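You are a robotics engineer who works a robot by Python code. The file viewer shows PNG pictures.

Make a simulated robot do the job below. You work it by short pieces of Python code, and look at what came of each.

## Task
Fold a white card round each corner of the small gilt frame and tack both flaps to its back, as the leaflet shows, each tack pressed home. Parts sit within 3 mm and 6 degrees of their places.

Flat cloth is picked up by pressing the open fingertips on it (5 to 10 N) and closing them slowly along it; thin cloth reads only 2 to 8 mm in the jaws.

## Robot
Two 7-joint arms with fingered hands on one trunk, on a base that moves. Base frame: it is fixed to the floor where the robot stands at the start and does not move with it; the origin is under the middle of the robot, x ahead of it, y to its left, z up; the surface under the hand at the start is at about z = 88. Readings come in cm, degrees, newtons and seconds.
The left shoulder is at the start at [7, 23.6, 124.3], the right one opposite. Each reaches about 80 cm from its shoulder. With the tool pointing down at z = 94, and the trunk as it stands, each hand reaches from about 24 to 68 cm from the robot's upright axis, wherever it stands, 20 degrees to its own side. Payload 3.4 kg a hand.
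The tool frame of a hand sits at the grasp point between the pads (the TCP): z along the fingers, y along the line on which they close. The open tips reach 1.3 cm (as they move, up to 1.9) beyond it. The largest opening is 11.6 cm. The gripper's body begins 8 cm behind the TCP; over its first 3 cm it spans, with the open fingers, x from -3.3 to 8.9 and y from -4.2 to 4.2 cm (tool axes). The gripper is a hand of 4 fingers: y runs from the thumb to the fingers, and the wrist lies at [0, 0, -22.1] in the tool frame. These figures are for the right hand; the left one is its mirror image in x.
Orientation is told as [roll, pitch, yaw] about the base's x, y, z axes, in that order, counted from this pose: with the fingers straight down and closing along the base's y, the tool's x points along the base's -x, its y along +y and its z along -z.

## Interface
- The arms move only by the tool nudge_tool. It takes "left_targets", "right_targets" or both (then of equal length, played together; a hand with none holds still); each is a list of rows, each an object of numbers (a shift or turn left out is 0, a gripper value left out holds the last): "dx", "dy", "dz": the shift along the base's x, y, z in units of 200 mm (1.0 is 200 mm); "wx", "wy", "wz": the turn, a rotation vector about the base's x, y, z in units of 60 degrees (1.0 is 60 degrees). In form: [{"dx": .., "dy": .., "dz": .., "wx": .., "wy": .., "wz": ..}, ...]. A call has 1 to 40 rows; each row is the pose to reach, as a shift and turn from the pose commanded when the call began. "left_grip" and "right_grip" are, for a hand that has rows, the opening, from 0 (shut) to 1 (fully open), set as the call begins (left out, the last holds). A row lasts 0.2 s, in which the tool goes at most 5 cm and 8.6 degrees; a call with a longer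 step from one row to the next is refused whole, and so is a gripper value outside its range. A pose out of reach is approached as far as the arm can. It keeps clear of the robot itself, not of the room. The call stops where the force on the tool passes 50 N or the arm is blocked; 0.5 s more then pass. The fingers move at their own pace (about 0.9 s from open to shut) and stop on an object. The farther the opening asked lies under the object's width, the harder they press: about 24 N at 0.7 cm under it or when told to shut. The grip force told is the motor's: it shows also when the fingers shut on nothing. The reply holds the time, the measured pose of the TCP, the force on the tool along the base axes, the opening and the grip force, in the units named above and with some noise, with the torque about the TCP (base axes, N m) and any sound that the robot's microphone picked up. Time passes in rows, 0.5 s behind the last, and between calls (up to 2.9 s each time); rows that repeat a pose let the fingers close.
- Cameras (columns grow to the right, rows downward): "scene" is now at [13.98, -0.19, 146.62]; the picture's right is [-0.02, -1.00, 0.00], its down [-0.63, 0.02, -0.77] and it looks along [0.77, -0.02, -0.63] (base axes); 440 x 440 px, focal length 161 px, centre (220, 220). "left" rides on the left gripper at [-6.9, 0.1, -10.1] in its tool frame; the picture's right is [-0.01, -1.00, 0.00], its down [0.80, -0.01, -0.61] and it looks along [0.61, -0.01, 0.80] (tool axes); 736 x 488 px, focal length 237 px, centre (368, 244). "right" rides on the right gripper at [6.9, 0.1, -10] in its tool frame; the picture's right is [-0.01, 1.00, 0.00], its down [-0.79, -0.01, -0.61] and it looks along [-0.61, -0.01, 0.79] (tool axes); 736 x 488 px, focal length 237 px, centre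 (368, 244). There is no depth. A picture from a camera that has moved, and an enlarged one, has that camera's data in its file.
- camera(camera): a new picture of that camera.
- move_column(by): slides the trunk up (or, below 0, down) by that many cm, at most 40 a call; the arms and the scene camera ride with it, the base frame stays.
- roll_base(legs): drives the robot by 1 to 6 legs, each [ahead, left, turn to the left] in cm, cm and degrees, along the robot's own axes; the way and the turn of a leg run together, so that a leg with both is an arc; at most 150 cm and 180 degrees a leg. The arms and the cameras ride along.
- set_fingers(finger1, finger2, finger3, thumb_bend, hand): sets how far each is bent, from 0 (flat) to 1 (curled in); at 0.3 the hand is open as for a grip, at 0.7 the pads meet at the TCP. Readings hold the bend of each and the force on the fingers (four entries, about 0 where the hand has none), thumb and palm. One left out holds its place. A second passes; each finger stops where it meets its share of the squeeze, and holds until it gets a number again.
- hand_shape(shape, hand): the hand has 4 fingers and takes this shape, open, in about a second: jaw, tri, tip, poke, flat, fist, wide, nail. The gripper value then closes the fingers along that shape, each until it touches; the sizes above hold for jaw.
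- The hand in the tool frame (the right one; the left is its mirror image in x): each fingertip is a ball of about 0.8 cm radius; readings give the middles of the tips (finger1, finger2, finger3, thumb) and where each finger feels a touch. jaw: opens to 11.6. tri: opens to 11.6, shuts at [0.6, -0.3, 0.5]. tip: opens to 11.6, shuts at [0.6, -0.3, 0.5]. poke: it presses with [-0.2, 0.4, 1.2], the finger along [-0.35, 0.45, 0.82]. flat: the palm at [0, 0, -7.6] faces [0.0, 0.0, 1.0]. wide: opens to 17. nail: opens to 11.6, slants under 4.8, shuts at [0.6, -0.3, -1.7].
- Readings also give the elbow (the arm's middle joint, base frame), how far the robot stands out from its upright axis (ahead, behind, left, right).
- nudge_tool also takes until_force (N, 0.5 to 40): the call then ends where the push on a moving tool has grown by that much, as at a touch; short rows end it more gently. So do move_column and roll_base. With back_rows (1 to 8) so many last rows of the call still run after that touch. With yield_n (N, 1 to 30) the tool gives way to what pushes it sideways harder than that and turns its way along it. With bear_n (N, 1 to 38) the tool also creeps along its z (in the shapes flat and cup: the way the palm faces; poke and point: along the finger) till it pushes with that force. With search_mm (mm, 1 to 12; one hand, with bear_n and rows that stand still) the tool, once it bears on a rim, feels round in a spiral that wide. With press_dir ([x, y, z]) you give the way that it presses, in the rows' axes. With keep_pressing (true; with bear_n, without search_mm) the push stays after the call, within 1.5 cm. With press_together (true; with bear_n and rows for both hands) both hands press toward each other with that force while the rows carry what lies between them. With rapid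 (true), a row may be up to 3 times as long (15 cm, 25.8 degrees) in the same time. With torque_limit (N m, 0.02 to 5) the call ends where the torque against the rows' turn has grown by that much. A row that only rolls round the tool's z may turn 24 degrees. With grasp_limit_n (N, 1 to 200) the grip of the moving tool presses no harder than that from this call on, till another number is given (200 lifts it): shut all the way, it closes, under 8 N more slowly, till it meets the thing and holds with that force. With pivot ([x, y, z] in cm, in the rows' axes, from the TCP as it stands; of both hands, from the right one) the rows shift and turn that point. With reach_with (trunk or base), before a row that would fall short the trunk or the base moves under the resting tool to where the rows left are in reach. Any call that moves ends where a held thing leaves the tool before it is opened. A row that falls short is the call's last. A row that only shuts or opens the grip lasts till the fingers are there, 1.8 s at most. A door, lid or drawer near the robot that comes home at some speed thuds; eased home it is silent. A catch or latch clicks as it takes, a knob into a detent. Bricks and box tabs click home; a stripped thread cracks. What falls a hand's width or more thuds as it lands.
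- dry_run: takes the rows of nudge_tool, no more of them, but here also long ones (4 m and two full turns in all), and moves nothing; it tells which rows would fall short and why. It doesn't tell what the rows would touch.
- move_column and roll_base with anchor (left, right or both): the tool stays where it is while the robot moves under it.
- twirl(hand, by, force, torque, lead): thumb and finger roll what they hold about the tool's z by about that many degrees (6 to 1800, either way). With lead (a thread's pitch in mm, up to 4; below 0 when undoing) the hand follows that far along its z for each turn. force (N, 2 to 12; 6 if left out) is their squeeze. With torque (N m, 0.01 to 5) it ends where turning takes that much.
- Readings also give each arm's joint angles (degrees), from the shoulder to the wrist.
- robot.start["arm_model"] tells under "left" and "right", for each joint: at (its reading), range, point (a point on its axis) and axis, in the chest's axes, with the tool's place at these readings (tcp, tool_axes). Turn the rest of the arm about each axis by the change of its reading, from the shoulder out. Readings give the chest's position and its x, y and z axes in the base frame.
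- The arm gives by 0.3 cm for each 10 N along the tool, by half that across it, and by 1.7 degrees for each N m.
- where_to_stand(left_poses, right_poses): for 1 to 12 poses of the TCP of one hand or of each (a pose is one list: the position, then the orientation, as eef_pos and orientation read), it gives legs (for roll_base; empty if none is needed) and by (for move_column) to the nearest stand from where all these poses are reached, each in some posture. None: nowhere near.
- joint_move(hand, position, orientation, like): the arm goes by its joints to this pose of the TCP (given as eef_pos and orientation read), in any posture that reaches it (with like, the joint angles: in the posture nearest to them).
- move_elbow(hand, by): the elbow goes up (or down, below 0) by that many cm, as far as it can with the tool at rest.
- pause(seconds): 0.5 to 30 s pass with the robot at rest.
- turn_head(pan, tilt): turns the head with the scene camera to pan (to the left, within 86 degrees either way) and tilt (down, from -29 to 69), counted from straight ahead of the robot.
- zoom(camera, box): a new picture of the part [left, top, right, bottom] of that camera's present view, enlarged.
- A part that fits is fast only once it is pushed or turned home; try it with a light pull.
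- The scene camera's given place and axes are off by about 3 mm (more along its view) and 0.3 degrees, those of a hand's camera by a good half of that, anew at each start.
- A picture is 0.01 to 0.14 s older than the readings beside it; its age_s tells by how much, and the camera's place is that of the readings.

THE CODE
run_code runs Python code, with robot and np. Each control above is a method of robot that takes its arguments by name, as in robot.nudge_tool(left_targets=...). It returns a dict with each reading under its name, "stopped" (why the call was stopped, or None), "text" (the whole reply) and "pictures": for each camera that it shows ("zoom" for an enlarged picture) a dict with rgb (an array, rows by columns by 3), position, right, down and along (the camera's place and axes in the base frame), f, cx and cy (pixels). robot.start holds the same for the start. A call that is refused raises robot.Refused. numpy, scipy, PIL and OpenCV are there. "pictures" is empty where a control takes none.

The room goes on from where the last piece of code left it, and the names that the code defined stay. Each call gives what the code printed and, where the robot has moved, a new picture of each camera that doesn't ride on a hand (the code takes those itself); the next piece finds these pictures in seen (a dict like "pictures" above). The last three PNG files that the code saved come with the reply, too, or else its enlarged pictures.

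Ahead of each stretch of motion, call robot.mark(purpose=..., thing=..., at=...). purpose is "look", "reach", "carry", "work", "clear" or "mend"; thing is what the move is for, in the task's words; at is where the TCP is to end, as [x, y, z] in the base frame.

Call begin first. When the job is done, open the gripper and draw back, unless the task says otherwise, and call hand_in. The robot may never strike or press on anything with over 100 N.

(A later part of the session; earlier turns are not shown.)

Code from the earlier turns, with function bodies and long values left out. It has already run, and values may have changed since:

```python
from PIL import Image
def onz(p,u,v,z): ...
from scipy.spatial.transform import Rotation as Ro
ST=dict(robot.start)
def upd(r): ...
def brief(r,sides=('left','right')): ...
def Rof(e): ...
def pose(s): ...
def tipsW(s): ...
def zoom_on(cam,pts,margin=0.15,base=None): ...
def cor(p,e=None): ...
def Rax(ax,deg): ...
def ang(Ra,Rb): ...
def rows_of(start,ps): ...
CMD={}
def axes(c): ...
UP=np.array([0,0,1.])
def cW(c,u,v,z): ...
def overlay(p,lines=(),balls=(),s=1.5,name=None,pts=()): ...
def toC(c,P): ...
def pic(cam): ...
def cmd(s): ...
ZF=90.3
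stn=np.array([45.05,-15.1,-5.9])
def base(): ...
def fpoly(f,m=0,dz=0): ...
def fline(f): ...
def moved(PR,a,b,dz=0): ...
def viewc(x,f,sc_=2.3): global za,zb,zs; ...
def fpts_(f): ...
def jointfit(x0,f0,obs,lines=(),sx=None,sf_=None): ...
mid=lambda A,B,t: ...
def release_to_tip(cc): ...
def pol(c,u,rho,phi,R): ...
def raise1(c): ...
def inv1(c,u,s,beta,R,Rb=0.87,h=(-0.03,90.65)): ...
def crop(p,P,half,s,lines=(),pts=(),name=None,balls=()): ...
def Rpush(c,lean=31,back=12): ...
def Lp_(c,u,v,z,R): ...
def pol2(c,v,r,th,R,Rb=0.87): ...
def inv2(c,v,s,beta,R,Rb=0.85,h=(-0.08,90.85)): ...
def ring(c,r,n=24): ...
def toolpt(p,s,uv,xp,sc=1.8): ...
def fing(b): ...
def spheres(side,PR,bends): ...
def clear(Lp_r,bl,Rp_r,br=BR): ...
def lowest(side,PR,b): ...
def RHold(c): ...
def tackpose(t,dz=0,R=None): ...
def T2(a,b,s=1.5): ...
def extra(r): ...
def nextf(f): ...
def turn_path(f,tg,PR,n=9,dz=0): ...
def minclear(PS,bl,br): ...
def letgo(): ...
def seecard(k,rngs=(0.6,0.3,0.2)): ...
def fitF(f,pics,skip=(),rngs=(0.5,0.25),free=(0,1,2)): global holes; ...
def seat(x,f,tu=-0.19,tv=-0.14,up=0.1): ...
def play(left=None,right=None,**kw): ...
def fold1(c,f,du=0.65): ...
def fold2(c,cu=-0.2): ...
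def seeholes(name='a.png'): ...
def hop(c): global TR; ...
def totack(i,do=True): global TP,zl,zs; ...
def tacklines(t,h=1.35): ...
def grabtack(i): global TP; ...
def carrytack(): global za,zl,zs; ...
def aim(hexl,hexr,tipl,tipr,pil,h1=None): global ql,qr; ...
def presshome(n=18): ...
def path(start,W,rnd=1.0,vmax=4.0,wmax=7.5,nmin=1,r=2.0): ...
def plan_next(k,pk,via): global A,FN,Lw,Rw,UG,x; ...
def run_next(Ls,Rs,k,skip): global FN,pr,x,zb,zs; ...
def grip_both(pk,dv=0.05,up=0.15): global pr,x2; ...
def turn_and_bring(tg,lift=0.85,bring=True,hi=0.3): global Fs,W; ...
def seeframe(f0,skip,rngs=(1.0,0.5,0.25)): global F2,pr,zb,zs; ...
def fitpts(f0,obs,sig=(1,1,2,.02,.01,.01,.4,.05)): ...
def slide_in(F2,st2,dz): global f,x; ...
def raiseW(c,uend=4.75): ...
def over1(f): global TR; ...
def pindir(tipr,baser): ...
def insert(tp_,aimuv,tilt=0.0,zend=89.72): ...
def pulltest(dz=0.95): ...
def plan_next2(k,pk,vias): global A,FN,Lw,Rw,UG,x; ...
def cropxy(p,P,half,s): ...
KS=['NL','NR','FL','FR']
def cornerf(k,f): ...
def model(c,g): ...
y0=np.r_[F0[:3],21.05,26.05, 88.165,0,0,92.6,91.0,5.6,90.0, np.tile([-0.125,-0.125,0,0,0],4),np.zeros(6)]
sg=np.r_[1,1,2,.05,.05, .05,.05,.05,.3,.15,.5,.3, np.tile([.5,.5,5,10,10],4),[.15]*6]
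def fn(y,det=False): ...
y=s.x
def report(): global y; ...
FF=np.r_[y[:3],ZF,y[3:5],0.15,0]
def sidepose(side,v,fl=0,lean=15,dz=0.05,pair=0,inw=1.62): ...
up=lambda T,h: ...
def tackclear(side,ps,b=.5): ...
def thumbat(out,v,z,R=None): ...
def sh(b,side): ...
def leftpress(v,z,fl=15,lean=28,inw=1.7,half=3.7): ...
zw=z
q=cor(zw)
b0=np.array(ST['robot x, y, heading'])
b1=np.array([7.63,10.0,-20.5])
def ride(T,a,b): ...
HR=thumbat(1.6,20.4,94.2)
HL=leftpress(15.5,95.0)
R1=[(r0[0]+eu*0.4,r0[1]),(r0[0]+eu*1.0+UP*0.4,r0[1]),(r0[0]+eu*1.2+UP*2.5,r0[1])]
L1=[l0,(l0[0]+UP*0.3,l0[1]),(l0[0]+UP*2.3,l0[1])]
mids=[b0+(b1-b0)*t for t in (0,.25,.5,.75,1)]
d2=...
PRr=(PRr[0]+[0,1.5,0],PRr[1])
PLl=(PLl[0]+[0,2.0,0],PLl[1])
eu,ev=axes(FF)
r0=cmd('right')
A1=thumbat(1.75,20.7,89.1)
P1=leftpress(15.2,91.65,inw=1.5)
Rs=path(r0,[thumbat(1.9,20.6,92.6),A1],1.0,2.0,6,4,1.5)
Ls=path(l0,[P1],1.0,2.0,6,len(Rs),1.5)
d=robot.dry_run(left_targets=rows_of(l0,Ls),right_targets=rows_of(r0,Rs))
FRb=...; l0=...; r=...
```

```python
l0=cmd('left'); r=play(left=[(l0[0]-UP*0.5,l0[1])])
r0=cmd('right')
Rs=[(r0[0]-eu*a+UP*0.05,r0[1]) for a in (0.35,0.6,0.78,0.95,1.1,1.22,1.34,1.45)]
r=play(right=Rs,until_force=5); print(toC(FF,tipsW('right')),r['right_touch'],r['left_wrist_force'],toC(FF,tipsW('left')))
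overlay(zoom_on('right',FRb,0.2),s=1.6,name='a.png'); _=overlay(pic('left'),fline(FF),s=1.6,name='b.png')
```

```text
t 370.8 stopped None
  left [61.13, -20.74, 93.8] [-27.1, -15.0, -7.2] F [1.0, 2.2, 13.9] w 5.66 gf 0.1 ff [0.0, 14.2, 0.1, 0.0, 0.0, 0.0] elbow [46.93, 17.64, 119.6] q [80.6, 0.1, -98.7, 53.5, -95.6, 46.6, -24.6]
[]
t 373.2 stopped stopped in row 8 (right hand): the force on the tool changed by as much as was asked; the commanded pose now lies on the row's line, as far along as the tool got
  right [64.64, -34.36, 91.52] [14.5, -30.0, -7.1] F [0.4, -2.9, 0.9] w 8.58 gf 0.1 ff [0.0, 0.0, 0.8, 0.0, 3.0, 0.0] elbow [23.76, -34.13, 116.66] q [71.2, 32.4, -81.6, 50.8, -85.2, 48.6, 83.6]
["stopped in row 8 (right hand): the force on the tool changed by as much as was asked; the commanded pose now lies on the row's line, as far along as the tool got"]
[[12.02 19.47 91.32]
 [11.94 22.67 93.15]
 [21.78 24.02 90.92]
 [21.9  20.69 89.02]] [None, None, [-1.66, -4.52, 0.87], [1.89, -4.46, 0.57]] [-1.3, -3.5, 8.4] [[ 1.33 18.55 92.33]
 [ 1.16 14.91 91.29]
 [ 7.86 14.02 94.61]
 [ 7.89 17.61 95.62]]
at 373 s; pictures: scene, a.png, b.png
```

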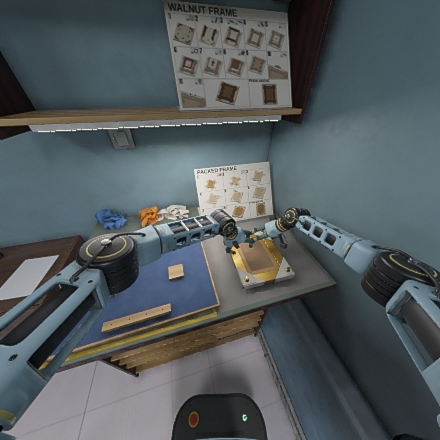

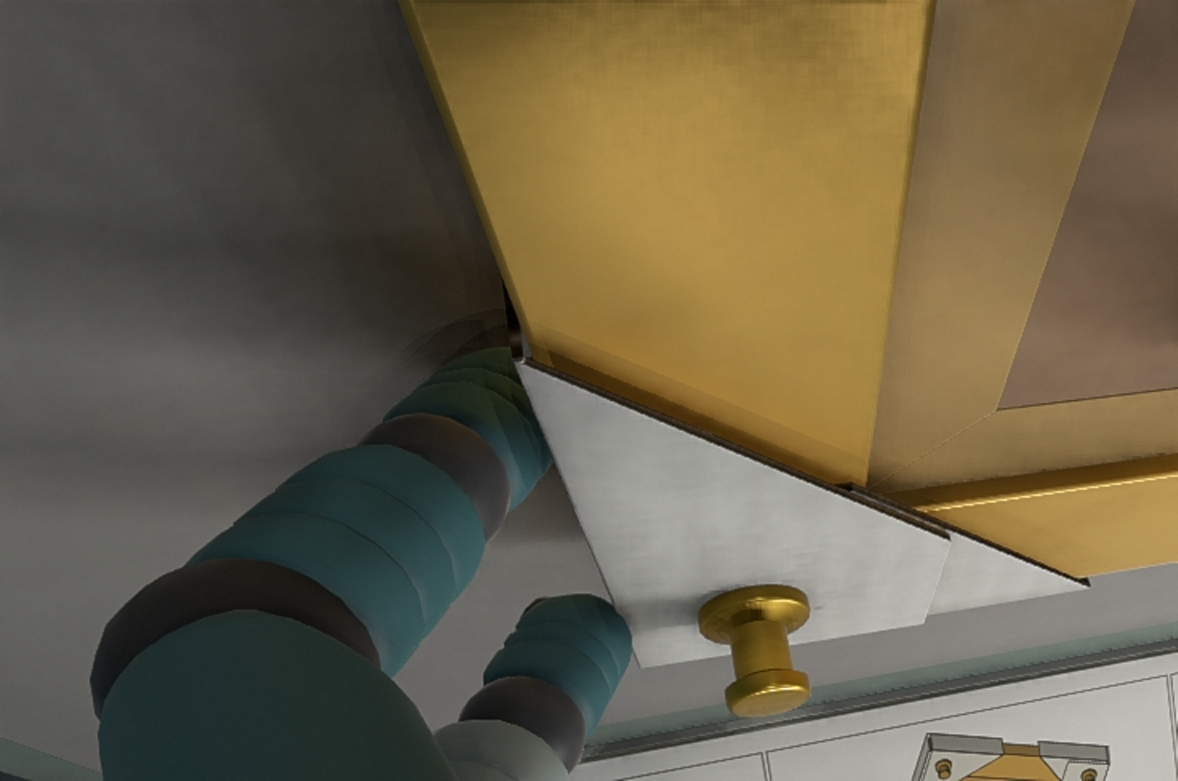

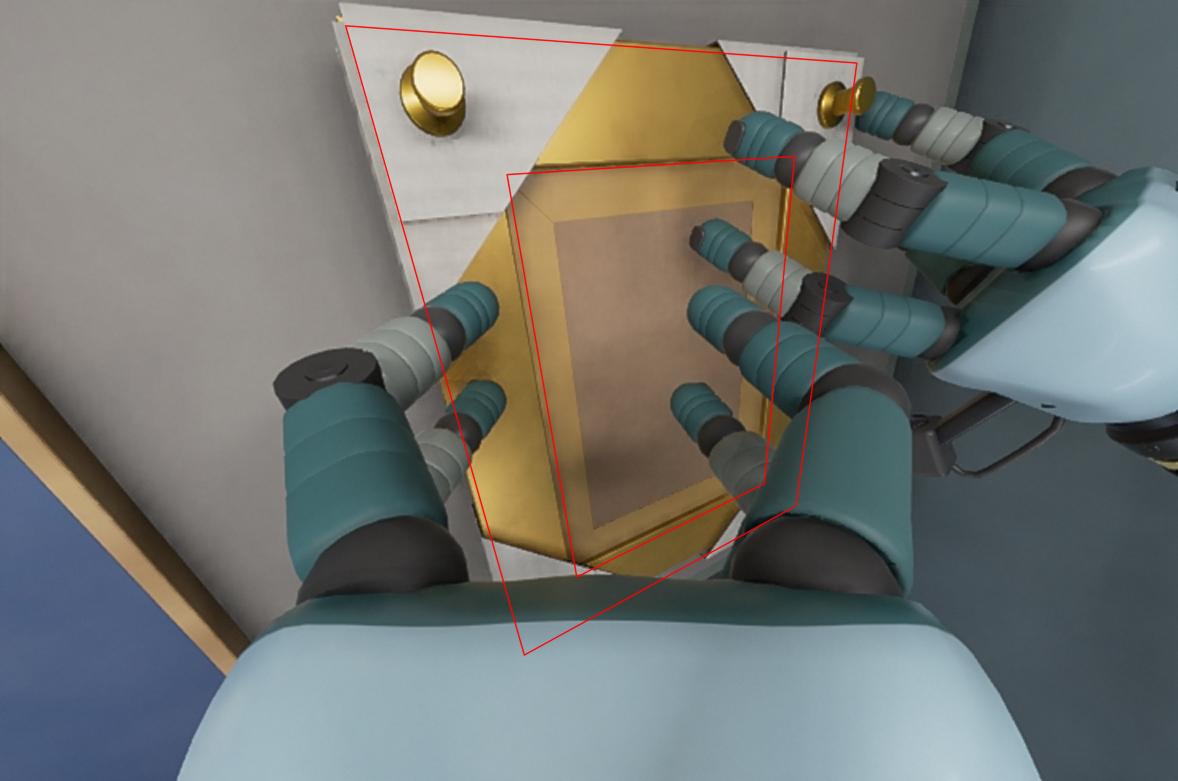

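```python
l0=cmd('left'); r0=cmd('right'); pl0=pose('left')
LE=(np.array([54.,-8.,104.]),Rax(eu,12)@Rax(ev,-15)@Rof([0,0,FF[2]])); RE=(np.array([52.,-36.,105.]),Rax(eu,18)@Rax(ev,5)@Rof([0,0,FF[2]]))
L1=[(pl0[0]+UP*0.1,pl0[1]),(pl0[0]+UP*1.0,pl0[1]),(pl0[0]+UP*3.2-eu*0.8,pl0[1])]
R1=[r0,r0,(r0[0]+eu*0.8+UP*0.2,r0[1]),(r0[0]+eu*1.2+UP*2.2,r0[1])]
Ls=L1+path(L1[-1],[(pl0[0]+UP*6.5-eu*4,mid(pl0,LE,.3)[1]),LE],2.0,3.2,6,6,1.5)
Rs=R1+path(R1[-1],[(r0[0]+eu*1.3+UP*7-ev*1.5,mid(r0,RE,.2)[1]),RE],2.0,3.2,6,len(Ls)-4,1.5)
Ls+=[Ls[-1]]*(len(Rs)-len(Ls))
print(len(Ls),len(Rs),minclear({'left':Ls,'right':Rs},[.5]*4,[.41]*4),tackclear('right',Rs,.41),tackclear('left',Ls,.5))
d=robot.dry_run(left_targets=rows_of(l0,Ls),right_targets=rows_of(r0,Rs)); print(d['text'].split('\n')[0])
if 'every row' in d['text']:
    robot.mark(purpose='clear',thing='small gilt frame',at=list(map(float,RE[0])))
    r=play(Ls,Rs,left_grip=0.8)
    ZS={};ZR={};ZL={};OFF={}
    for k,(u,v) in dict(NL=(3.5,3.5),NR=(17.5,3.5),FL=(3.5,22.5),FR=(17.5,22.5)).items():
        ZS[k]=zoom_on('scene',[cW(FF[:3],u,v,90.0)],0)
    overlay(pic('right'),s=1.6,name='a.png'); overlay(pic('left'),s=1.6,name='b.png'); _=overlay(zoom_on('scene',fpoly(FF),0.2),s=2.3,name='c.png')
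```

```text
11 11 (np.float64(3.62), 'thd', 'f1p') [1.0, 1.0, 1.7, 2.2, 2.8, 4.9, 7.4, 10.1, 12.5, 12.2, 12.2] [3.8, 4.0, 5.0, 5.8, 8.1, 10.7, 11.7, 11.5, 11.9, 12.2, 12.2]
every row is in reach
t 376.1 stopped None
  left [54.04, -8.17, 104.54] [-14.6, -11.9, -7.4] F [-0.1, 0.6, -0.4] w 9.18 gf 0.1 ff [0.0, 0.0, 0.0, 0.0, 0.0, 0.0] elbow [49.52, 28.81, 128.26] q [99.1, 24.1, -98.0, 99.1, -94.0, 69.4, -1.8]
  right [52.13, -35.85, 105.09] [5.4, -18.1, -7.1] F [0.4, -0.8, 0.2] w 8.59 gf 0.0 ff [0.1, 0.0, 0.0, 0.0, 0.0, 0.0] elbow [14.89, -40.49, 123.84] q [87.8, 57.1, -84.0, 90.3, -92.3, 75.3, 109.1]
[]
at 376 s; pictures: scene, a.png, b.png, c.png
```

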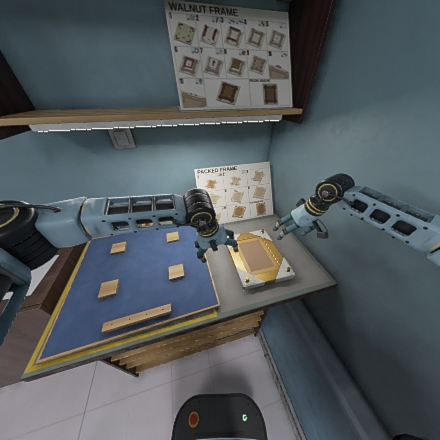

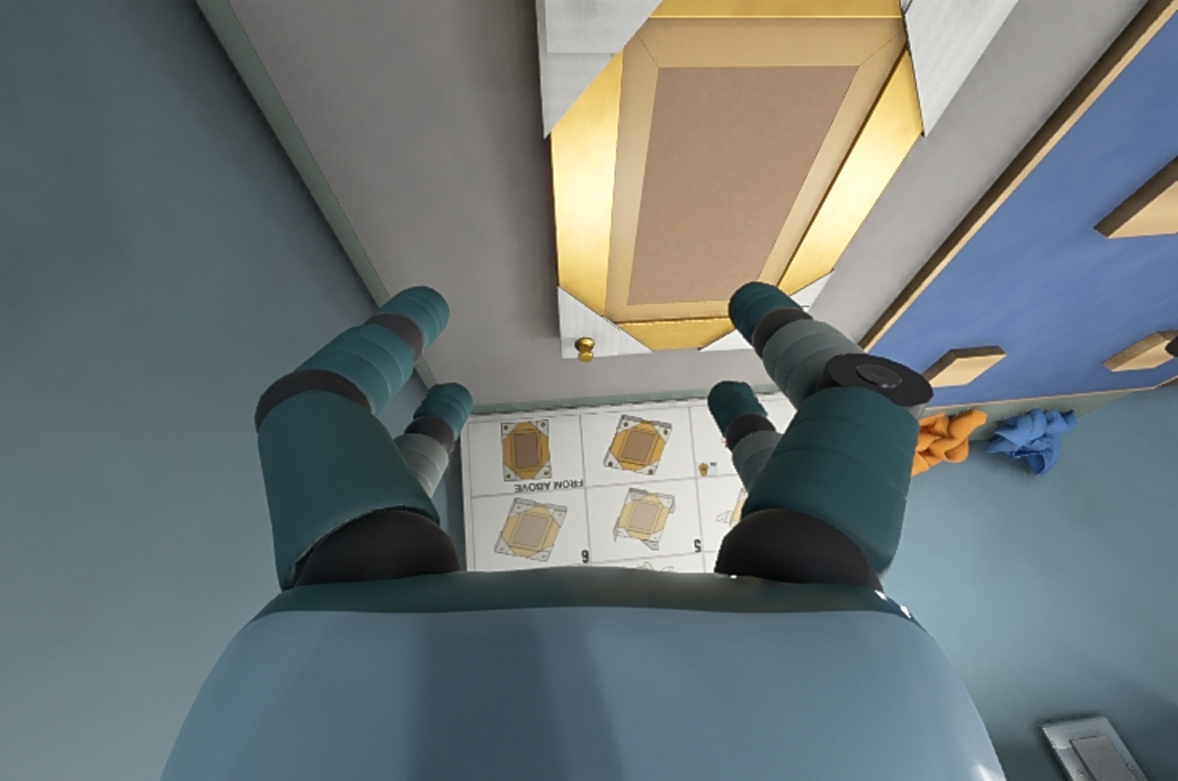

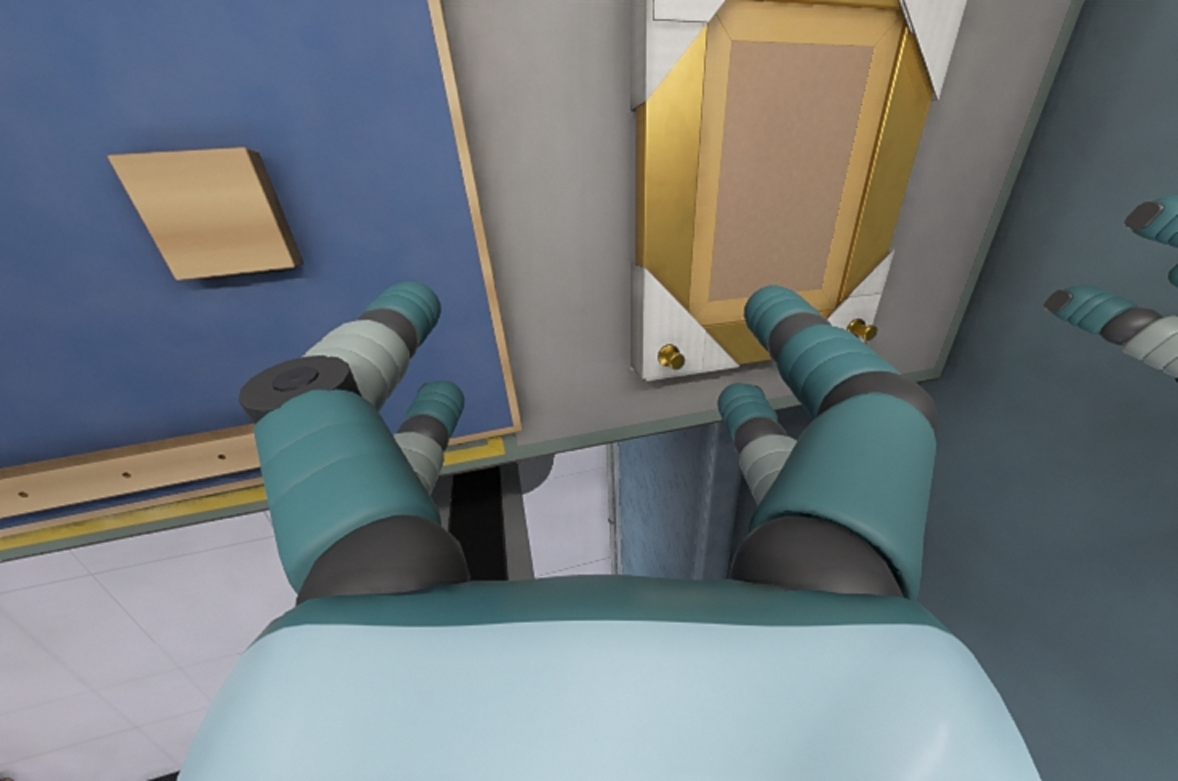

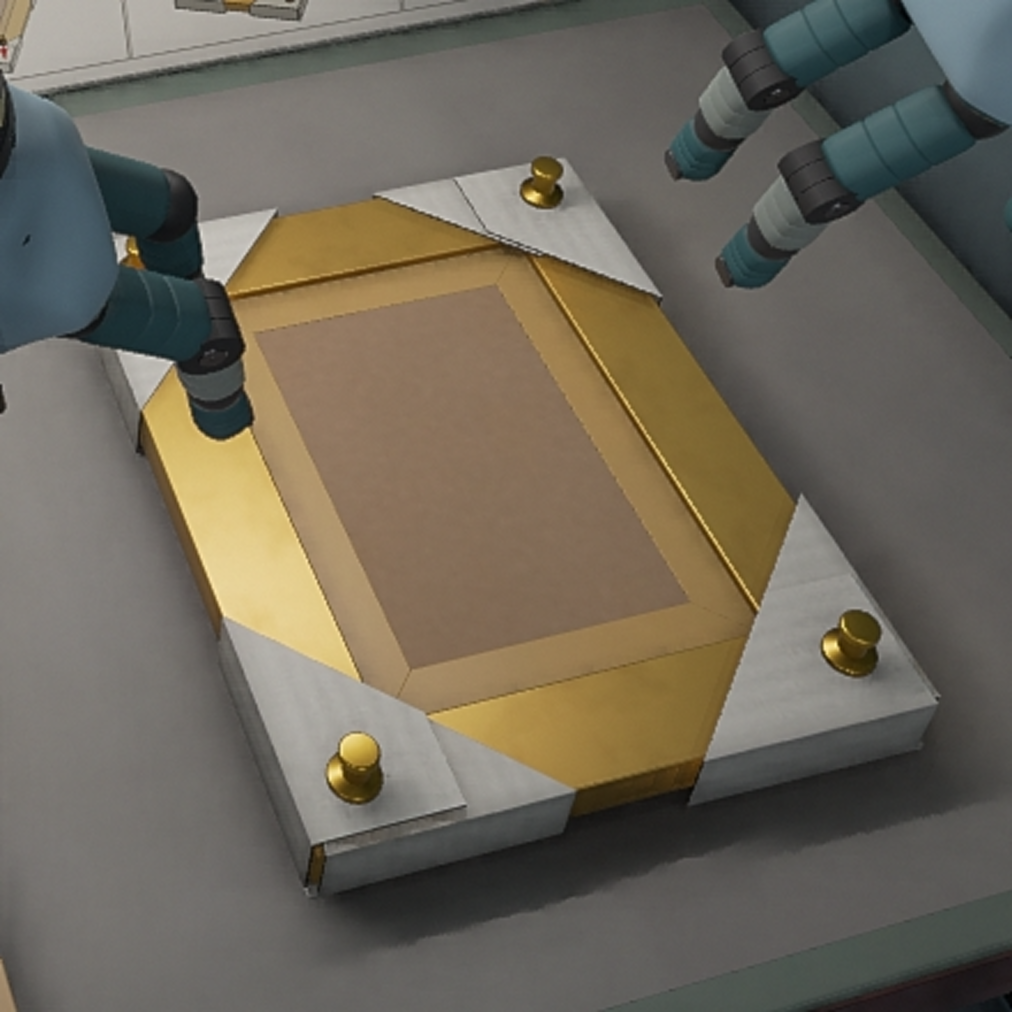

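```python
for k,(u,v),n in (('NL',(3,3),'a.png'),('NR',(18,3),'b.png'),('FR',(18,23),'c.png')):
    im,OFF[k]=cropxy(ZS[k],cW(FF[:3],u,v,90),500,5); Image.fromarray(im).save(n)
print(OFF)
```

```text
{'NL': (596, 658), 'NR': (683, 638), 'FR': (637, 571)}
at 376 s; pictures: a.png, b.png, c.png
```

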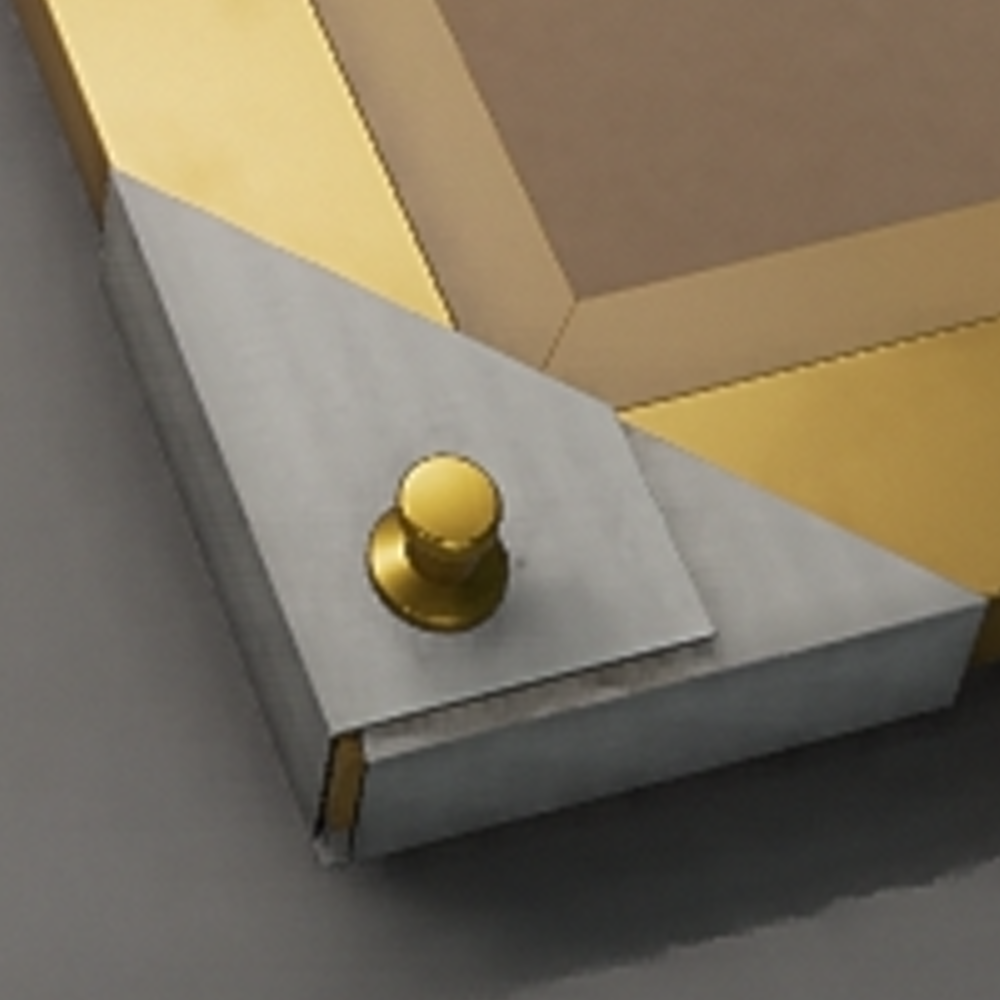

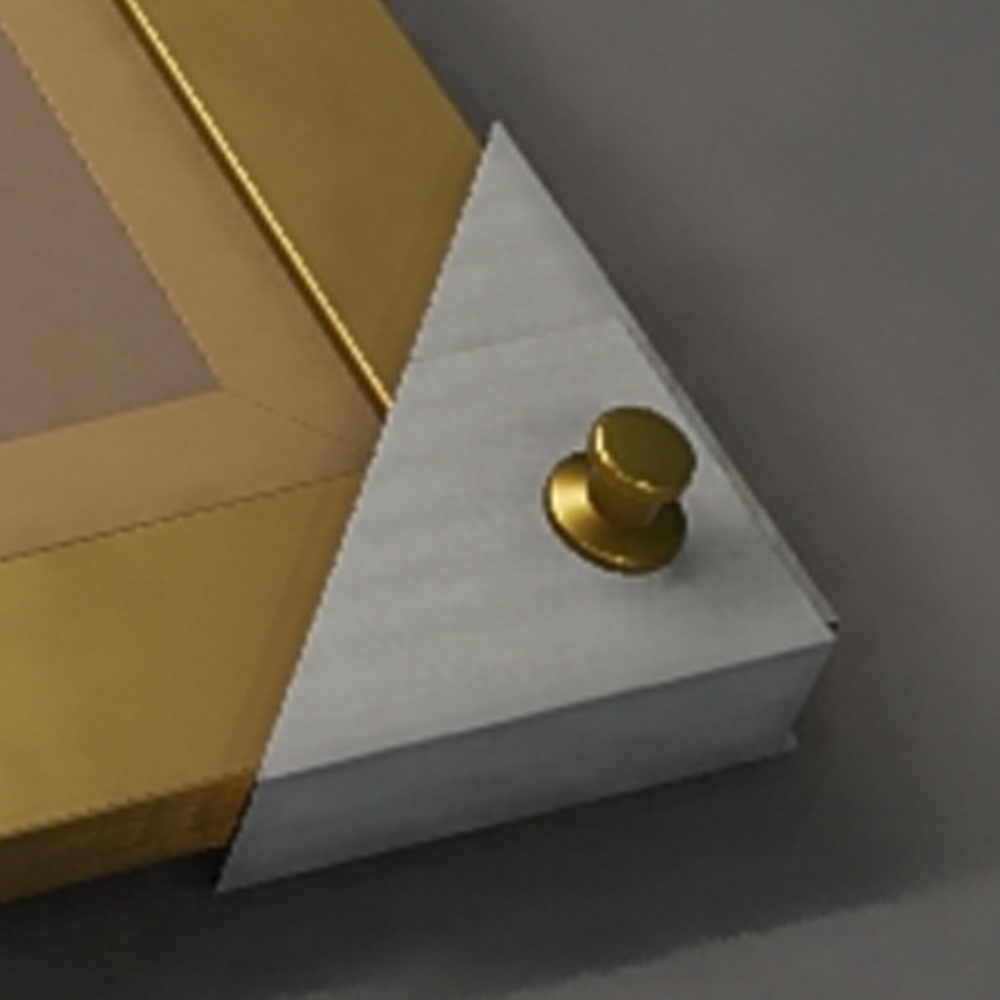

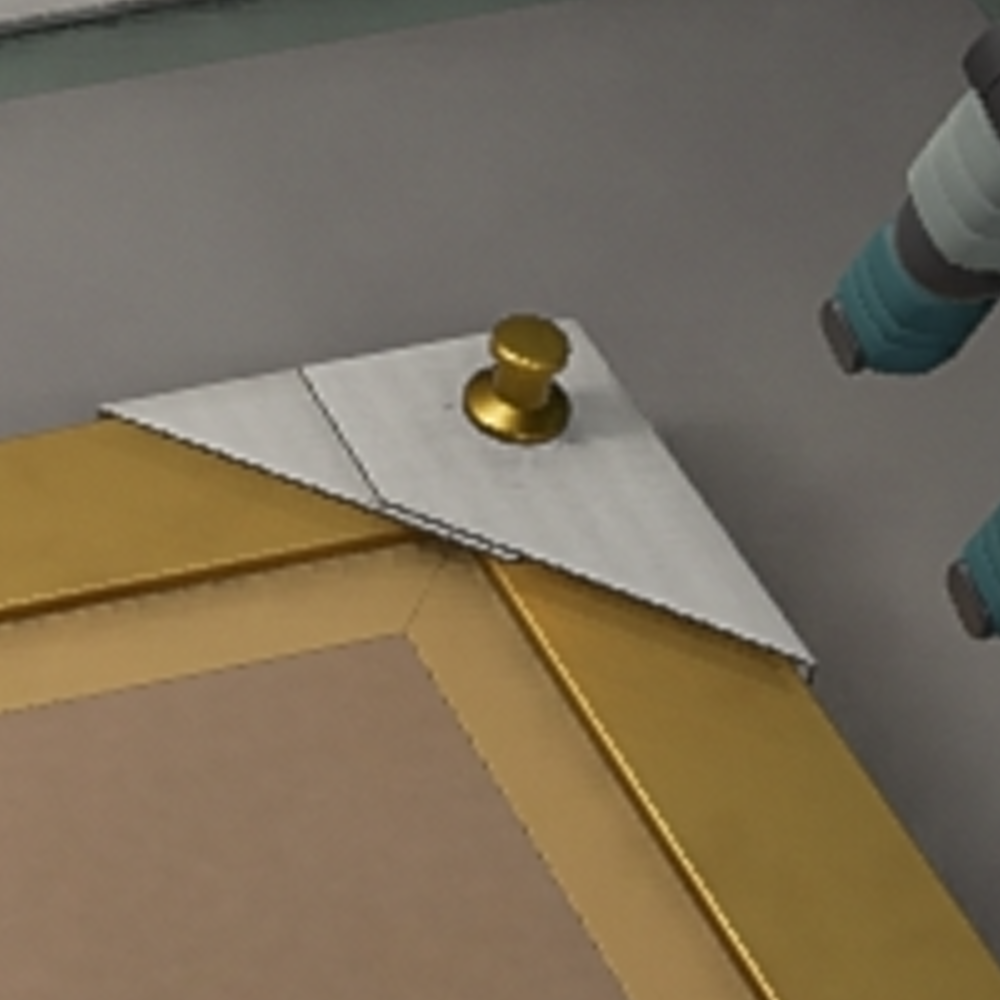

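```python
im,OFF['FL']=cropxy(ZS['FL'],cW(FF[:3],3,23,90),500,5); Image.fromarray(im).save('a.png')
g=[zoom_on('right',[cW(FF[:3],20.5,v,90.2)],0) for v in (8.3,18.5)]+[zoom_on('left',[cW(FF[:3],0.5,v,89.8)],0) for v in (7.0,17.7)]
Image.fromarray(np.vstack([np.hstack([overlay(p,s=1.0) for p in g[:2]]),np.hstack([overlay(p,s=1.0) for p in g[2:]])])).save('b.png')
ZR['FR']=zoom_on('right',[cW(FF[:3],12,26,90),cW(FF[:3],21.5,17,90),cW(FF[:3],21.5,27,92)],0.1); _=overlay(ZR['FR'],s=1.6,name='c.png')
```

```text
at 376 s; pictures: a.png, b.png, c.png
```

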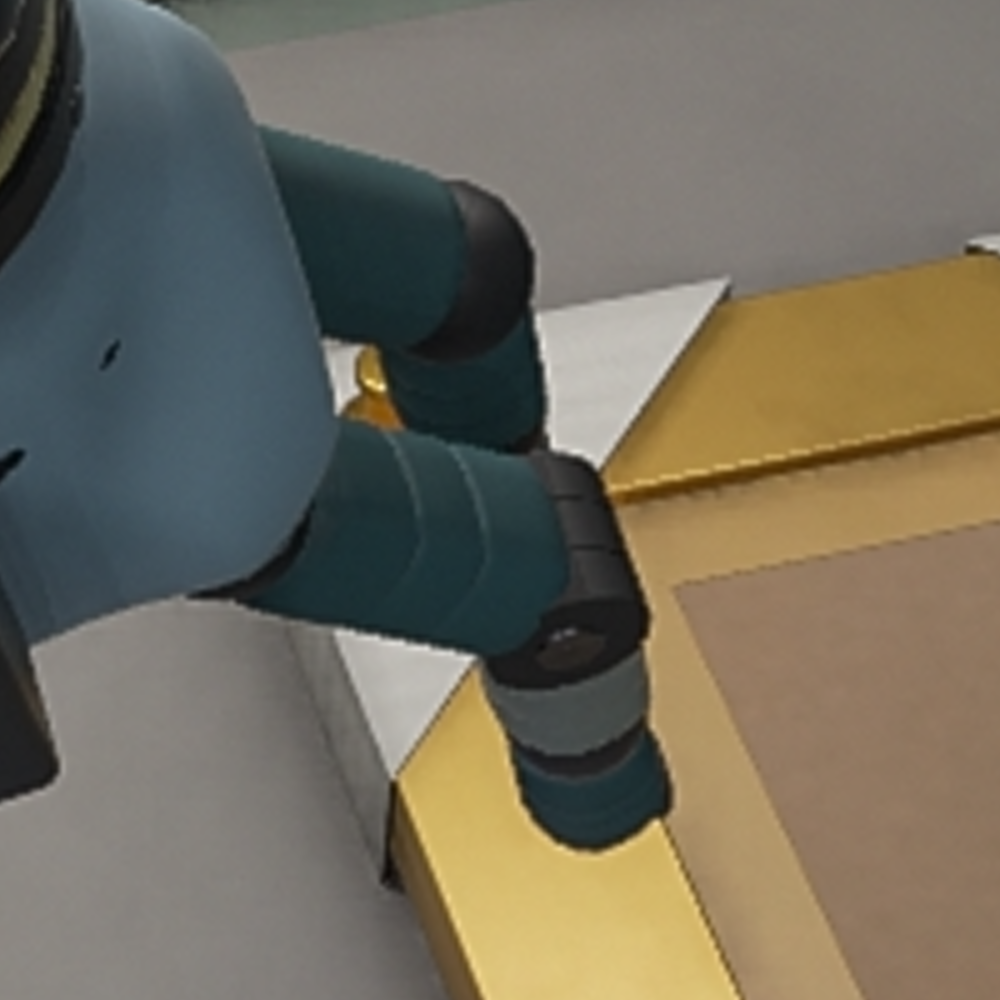

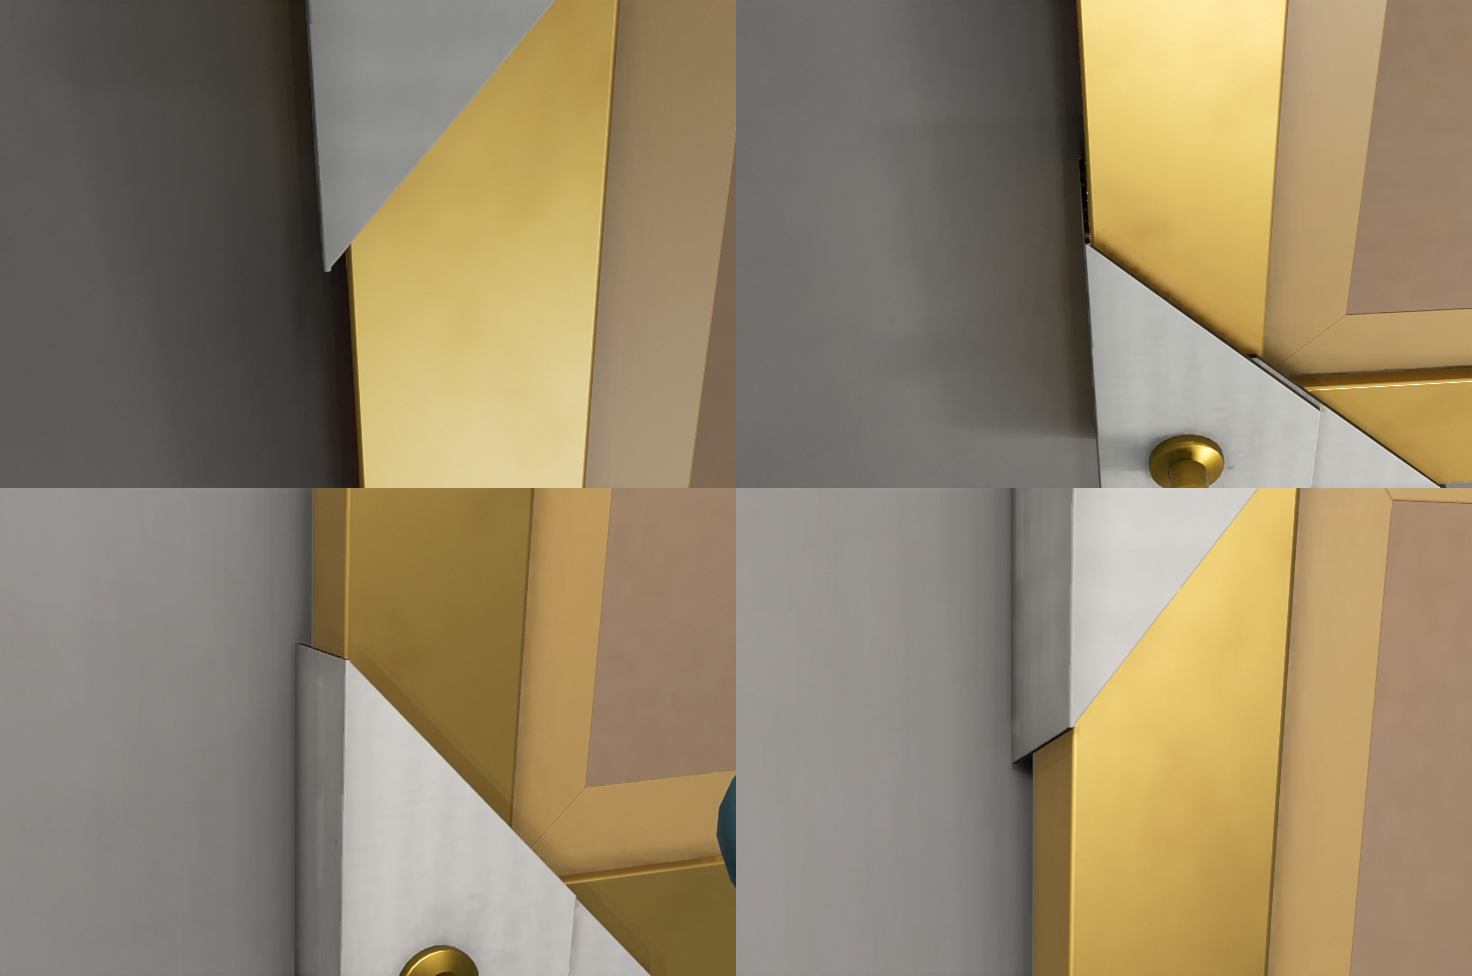

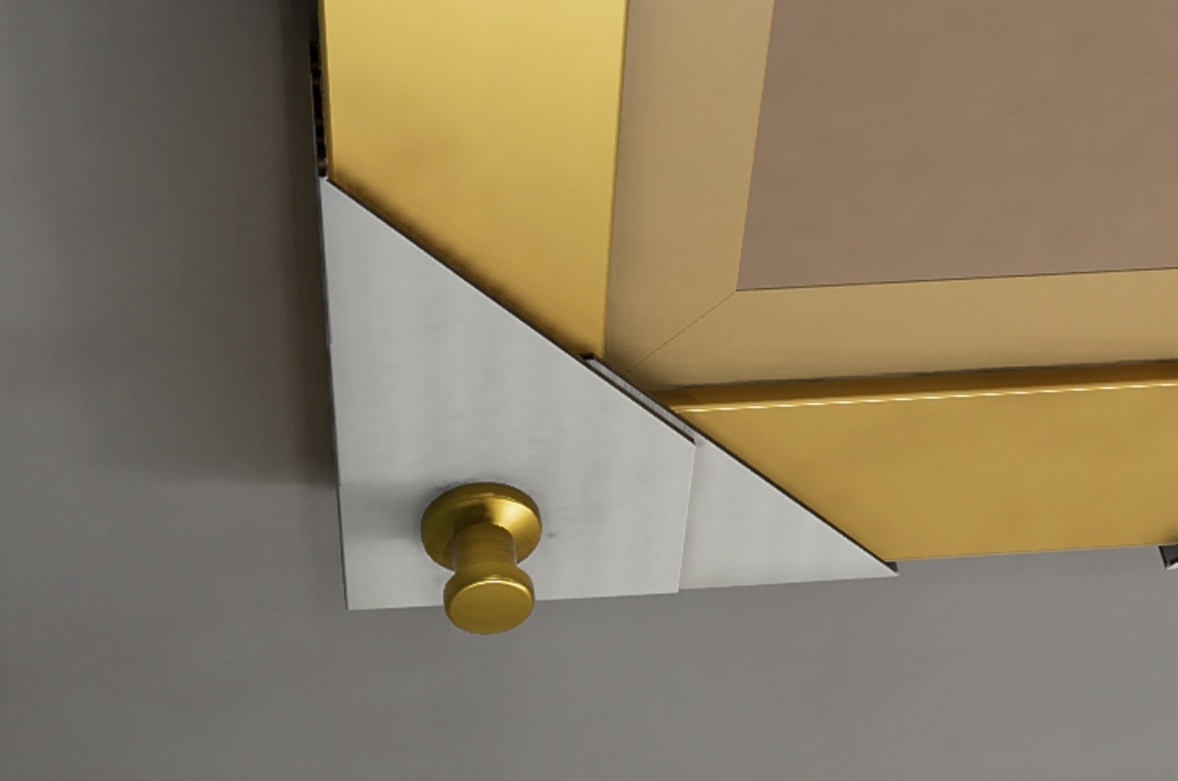

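```python
OB={'NL':[('s',dict(head=(449,495),col=(438,568),wo2=(112,170),wi2=(330,737),ti2=(717,633),to2=(614,406),wo1=(988,600),wi1=(365,763),O=(325,867),U=(953,704),V=(103,282),tape=(578,300)))],
'NR':[('s',dict(head=(642,447),col=(615,511),wo1=(497,120),ti2=(617,316),to2=(412,360),wi2=(837,640),wo2=(258,784),V=(217,893),O=(797,746),wi1=(839,622),tape=(220,389)))],
'FR':[('s',dict(head=(530,339),col=(517,402),wo1=(99,406),ti2=(300,366),to2=(383,502),wi2=(572,316),wo2=(817,661),tape=(407,632))),
      ('r',dict(head=(489,604),col=(481,526),wo2=(320,178),wi2=(348,609),ti2=(679,592),to2=(696,441),wo1=(899,573),V=(309,42),tape=(737,291)))],
'FL':[('s',dict(wo2=(729,277),wo1=(393,781),U=(381,882),tape=(675,584)))]}
y0[:12]=y[:12]; sg[5:12]=[.03,.03,.03,.05,.05,.03,.05]; sg[3:5]=.02
report()
print('frame centre now',cW(y[:3],10.5,13,0)[:2],'at start',cW(stn,10.5,13,0)[:2],'turn',round(y[2]-stn[2],1))
```

```text
frame [ 45.68 -14.38  -7.01  21.01  26.01] g [88.15 -0.07  0.08 92.4  90.94  5.42 90.03] cams [ 0.1   0.04  0.06 -0.1  -0.05  0.02]
NL du,dv,yaw,wall leans [-0.05 -0.1  -0.03  0.65 -0.54] off {'O': array([0.07, 0.03]), 'U': array([0.07, 0.02]), 'V': array([0.08, 0.03])} base centre 0.08
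NR du,dv,yaw,wall leans [-0.38 -0.18 -0.66  0.71  0.43] off {'O': array([-0.25, -0.06]), 'U': array([-0.25, -0.15]), 'V': array([-0.15, -0.06])} base centre 0.23
FL du,dv,yaw,wall leans [-0.03 -0.16  0.3   1.56  0.85] off {'O': array([ 0.09, -0.03]), 'U': array([0.09, 0.01]), 'V': array([ 0.05, -0.03])} base centre 0.08
FR du,dv,yaw,wall leans [-0.02 -0.23  0.49  2.95  0.06] off {'O': array([ 0.1 , -0.11]), 'U': array([ 0.1 , -0.03]), 'V': array([ 0.03, -0.11])} base centre 0.11
frame centre now [ 57.3  -26.39] at start [ 56.9  -26.88] turn -1.1
at 376 s; pictures: none, as the robot has not moved
```

```python
FF=np.r_[y[:3],ZF,y[3:5],0.15,0]; eu,ev=axes(FF); TKS=np.array([cW(cornerf(k,y[:5]),1.9,1.9,91.9) for k in KS])
bl=ST['left_bend']; ftl=np.array(ST['left_fingertips']); l0=cmd('left'); SHL=sh(ST['robot x, y, heading'],'left'); print(bl,ftl,SHL)
S0,ra,na=spheres('left',(np.zeros(3),np.eye(3)),bl); na=np.array(na)
def boxd(P):
    c=toC(FF,P); d=np.stack([np.maximum(np.maximum(-0.3-c[:,0],c[:,0]-FF[4]-0.3),0),np.maximum(np.maximum(-0.3-c[:,1],c[:,1]-FF[5]-0.3),0),np.maximum(c[:,2]-90.85,0)],1); return np.linalg.norm(d,axis=1)
SR,rr,_=spheres('right',pose('right'),ST['right_bend'])
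rng=np.random.default_rng(0); res=[]
for i in range(40000):
    R=Ro.from_rotvec(rng.normal(size=3)*0.65).as_matrix()@l0[1]
    for fi,nm in enumerate(('f1d','f2d','f3d','thd')):
        p=cW(FF[:3],16.7,-0.95,89.05)-R@ftl[fi]
        w=np.linalg.norm(p-22.1*R[:,2]-SHL)
        if w>55: continue
        S=p+S0@R.T; tipmask=(na==nm)&(np.linalg.norm(S0-ftl[fi],axis=1)<1.1)
        c1=(boxd(S)-ra)[~tipmask].min(); c2=(S[:,2]-ra-88.09)[~tipmask].min(); c3=(np.linalg.norm(S[:,None]-TKS[None],axis=2)-ra[:,None]-1.0).min()
        if min(c1+0.35,c2,c3)<0.55: continue
        c4=(np.linalg.norm(S[:,None]-SR[None],axis=2)-ra[:,None]-rr[None]).min()
        if c4<3: continue
        res.append((ang(R,l0[1]),fi,w,c1,c2,c3,c4,p,R))
res.sort(key=lambda a:a[0]); print(len(res))
for a in res[:12]:
    d=robot.dry_run(left_targets=rows_of(l0,[(a[7]+UP*6,a[8]),(a[7],a[8])]))
    print(np.round(a[:7],1),a[7].round(1),a[8][:,2].round(2),a[8][:,1].round(2),d['text'][:40])
```

```text
[0.38, 0.38, 0.38, 0.39] [[-1.86  5.51  0.5 ]
 [ 1.81  5.49  0.51]
 [ 1.86 -5.36  0.48]
 [-1.81 -5.38  0.37]] [ 22.18  29.7  124.2 ]
316
[44.   1.  54.   0.2  0.8  0.6  8.2] [ 40.6 -34.7  92.9] [ 0.55 -0.67 -0.5 ] [ 0.54  0.74 -0.4 ] left hand would fall short: row 1, 2 (ro
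[44.5  1.  54.8  0.3  0.7  0.8  8.3] [ 40.7 -34.8  92.8] [ 0.6  -0.64 -0.49] [ 0.51  0.77 -0.38] left hand would fall short: row 1, 2 (ro
[44.6  1.  53.8  0.3  0.8  0.6  8.3] [ 40.5 -34.6  92.8] [ 0.55 -0.67 -0.5 ] [ 0.55  0.74 -0.39] left hand would fall short: row 1, 2 (ro
[45.7  1.  54.7  0.3  0.7  1.   8.8] [ 40.9 -34.6  93. ] [ 0.62 -0.64 -0.46] [ 0.47  0.77 -0.43] left hand would fall short: row 1, 2 (ro
[46.2  1.  54.9  0.4  0.7  0.7  8.4] [ 40.5 -34.8  92.7] [ 0.61 -0.64 -0.47] [ 0.53  0.77 -0.35] left hand would fall short: row 1, 2 (ro
[47.6  1.  53.5  0.3  0.7  1.   9.4] [ 40.6 -34.3  93.2] [ 0.58 -0.7  -0.43] [ 0.53  0.72 -0.46] left hand would fall short: row 1, 2 (ro
[47.6  1.  53.8  0.4  0.7  0.6  8.8] [ 40.3 -34.6  92.8] [ 0.56 -0.69 -0.46] [ 0.58  0.72 -0.37] left hand would fall short: row 1, 2 (ro
[48.3  1.  53.7  0.3  0.7  1.   9.5] [ 40.6 -34.3  93.2] [ 0.59 -0.69 -0.41] [ 0.52  0.72 -0.45] left hand would fall short: row 1, 2 (ro
[48.3  1.  53.3  0.4  0.7  0.6  9. ] [ 40.2 -34.4  92.8] [ 0.54 -0.71 -0.45] [ 0.6   0.7  -0.38] left hand would fall short: row 1, 2 (ro
[48.8  1.  53.   0.3  0.7  0.9  9.6] [ 40.5 -34.2  93.3] [ 0.55 -0.72 -0.41] [ 0.55  0.69 -0.47] left hand would fall short: row 1, 2 (ro
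[49.6  1.  51.8  0.3  0.7  0.6  9. ] [ 40.1 -34.   93.2] [ 0.46 -0.78 -0.43] [ 0.63  0.62 -0.47] left hand would fall short: row 2 (row 2
[49.6  1.  52.7  0.4  0.7  0.7  9.5] [ 40.2 -34.2  93.1] [ 0.53 -0.74 -0.42] [ 0.6   0.67 -0.43] left hand would fall short: row 1, 2 (ro
at 376 s; pictures: scene
```

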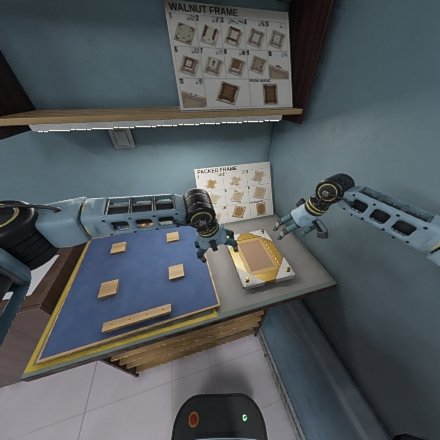

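```python
a=res[0]; print(robot.dry_run(left_targets=rows_of(l0,[(a[7]+UP*6,a[8]),(a[7],a[8])]))['text'][:500])
def lpush(yaw,tou,tov,fi,u=16.5,v=-0.95,z=89.05):
    R=Rax(ev,-tou)@Rax(eu,tov)@Rof([0,0,FF[2]+yaw]); return cW(FF[:3],u,v,z)-R@ftl[fi],R
def chk(T,fi):
    nm=('f1d','f2d','f3d','thd')[fi]; S=T[0]+S0@T[1].T; m=(na==nm)&(np.linalg.norm(S0-ftl[fi],axis=1)<1.1)
    return np.round([ang(T[1],l0[1]),np.linalg.norm(T[0]-22.1*T[1][:,2]-SHL),(boxd(S)-ra)[~m].min(),(S[:,2]-ra-88.09)[~m].min(),(np.linalg.norm(S[:,None]-TKS[None],axis=2)-ra[:,None]-1.0).min(),(np.linalg.norm(S[:,None]-SR[None],axis=2)-ra[:,None]-rr[None]).min()],1)
for yaw,tou,tov,fi in ((90,35,18,0),(90,40,20,0),(75,40,15,0),(60,40,15,0),(60,45,15,0),(50,45,20,0),(45,45,20,0),(40,45,20,0),(30,45,30,1),(20,45,35,1)):
    T=lpush(yaw,tou,tov,fi); d=robot.dry_run(left_targets=rows_of(l0,[up(T,6),T])); print(yaw,tou,tov,fi,chk(T,fi),d['text'].split('\n')[0][:130])
```

```text
left hand would fall short: row 1, 2 (row 1: the arm would meet the robot's body; short by 2.5 cm and 4.0 degrees; no clear posture reaches the last pose from here; it does with the base -7.1 cm ahead and -7.1 to the left; it does with the tool turned by [-1.0, 8.0, -12.0] degrees about the base axes; with reach_with the robot looks for a place from which the rows are in reach)
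left fingertips at the last pose, as now bent (base frame): [[45.1, -30.9, 92.4], [42.7, -30.8, 89.4], [36.9, -39.0, 93
90 35 18 0 [99.9 54.6 -0.2  1.1  1.   3.1] every row is in reach
90 40 20 0 [102.4  53.2  -0.    1.1   1.    4.2] every row is in reach
75 40 15 0 [86.9 54.5 -0.1  1.1  2.   2.9] every row is in reach
60 40 15 0 [72.7 54.8 -0.1  1.2  2.9  3.4] every row is in reach
60 45 15 0 [75.3 53.6 -0.1  1.1  2.8  3.7] every row is in reach
50 45 20 0 [67.8 53.   0.   1.1  2.9  4. ] every row is in reach
45 45 20 0 [63.3 53.1  0.   1.1  2.9  4.1] every row is in reach
40 45 20 0 [59.  53.1  0.   1.1  2.9  4.4] every row is in reach
30 45 30 1 [54.7 52.  -0.9 -0.   2.9  3.5] every row is in reach
20 45 35 1 [50.  52.3 -0.9  0.7  2.9  4.6] every row is in reach
at 376 s; pictures: scene
```

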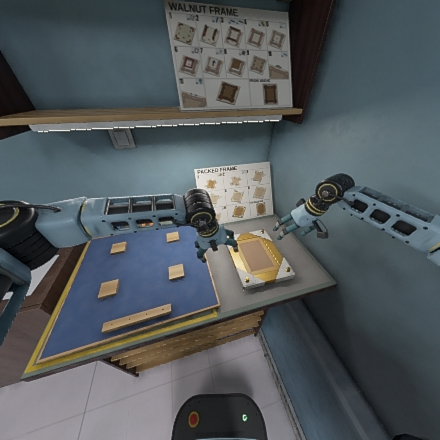

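```python
T=lpush(42,45,24,0,v=-1.6,z=89.1); S=T[0]+S0@T[1].T; dd=boxd(S)-ra; o=np.argsort(dd)[:6]
print([(na[i],round(dd[i],2),toC(FF,S[i]).round(1)) for i in o]); print(toC(FF,T[0]+ftl@T[1].T),chk(T,0),'cam',toC(FF,S[-1]))
Lw=[(T[0]+UP*7-ev*1.0-eu*2.5,mid(l0,T,0.9)[1]),(T[0]+UP*2.5-ev*0.5,T[1]),T]
Ls=path(l0,Lw,1.5,3.8,7,1,1.5); cl=[]
for w in Ls:
    S=w[0]+S0@w[1].T; cl.append(np.round([(boxd(S)-ra).min(),(np.linalg.norm(S[:,None]-TKS[None],axis=2)-ra[:,None]-1.0).min(),(np.linalg.norm(S[:,None]-SR[None],axis=2)-ra[:,None]-rr[None]).min()],1))
cl=np.array(cl); print(cl.T)
d=robot.dry_run(left_targets=rows_of(l0,Ls+[(T[0]+ev*1.2,T[1])])); print(d['text'].split('\n')[0])
```

```text
[(np.str_('f1d'), np.float64(0.36), array([16.6, -1.5, 89.1])), (np.str_('f1d'), np.float64(0.57), array([16.2, -1.7, 89.6])), (np.str_('f1d'), np.float64(0.78), array([15.7, -1.9, 90.1])), (np.str_('f1d'), np.float64(0.99), array([15.3, -2.2, 90.6])), (np.str_('f1d'), np.float64(1.21), array([14.9, -2.4, 91.1])), (np.str_('f1d'), np.float64(1.53), array([14.4, -2.7, 91.6]))]
[[16.5  -1.6  89.1 ]
 [19.03 -4.08 90.06]
 [22.66  2.51 97.88]
 [20.08  4.97 97.02]] [62.1 52.6  0.8  1.2  3.3  4.7] cam [ 7.5   0.88 98.84]
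[[12.8 11.6  9.4  7.8  7.2  6.7  6.   5.4  4.6  2.6  0.6  0.4]
 [11.4 11.1  8.7  6.5  5.4  4.8  5.6  7.8  6.6  4.1  2.9  3.3]
 [14.6 11.9  9.3  6.9  4.8  2.9  1.1  0.8  1.8  2.8  3.9  4.7]]
every row is in reach
at 376 s; pictures: scene
```

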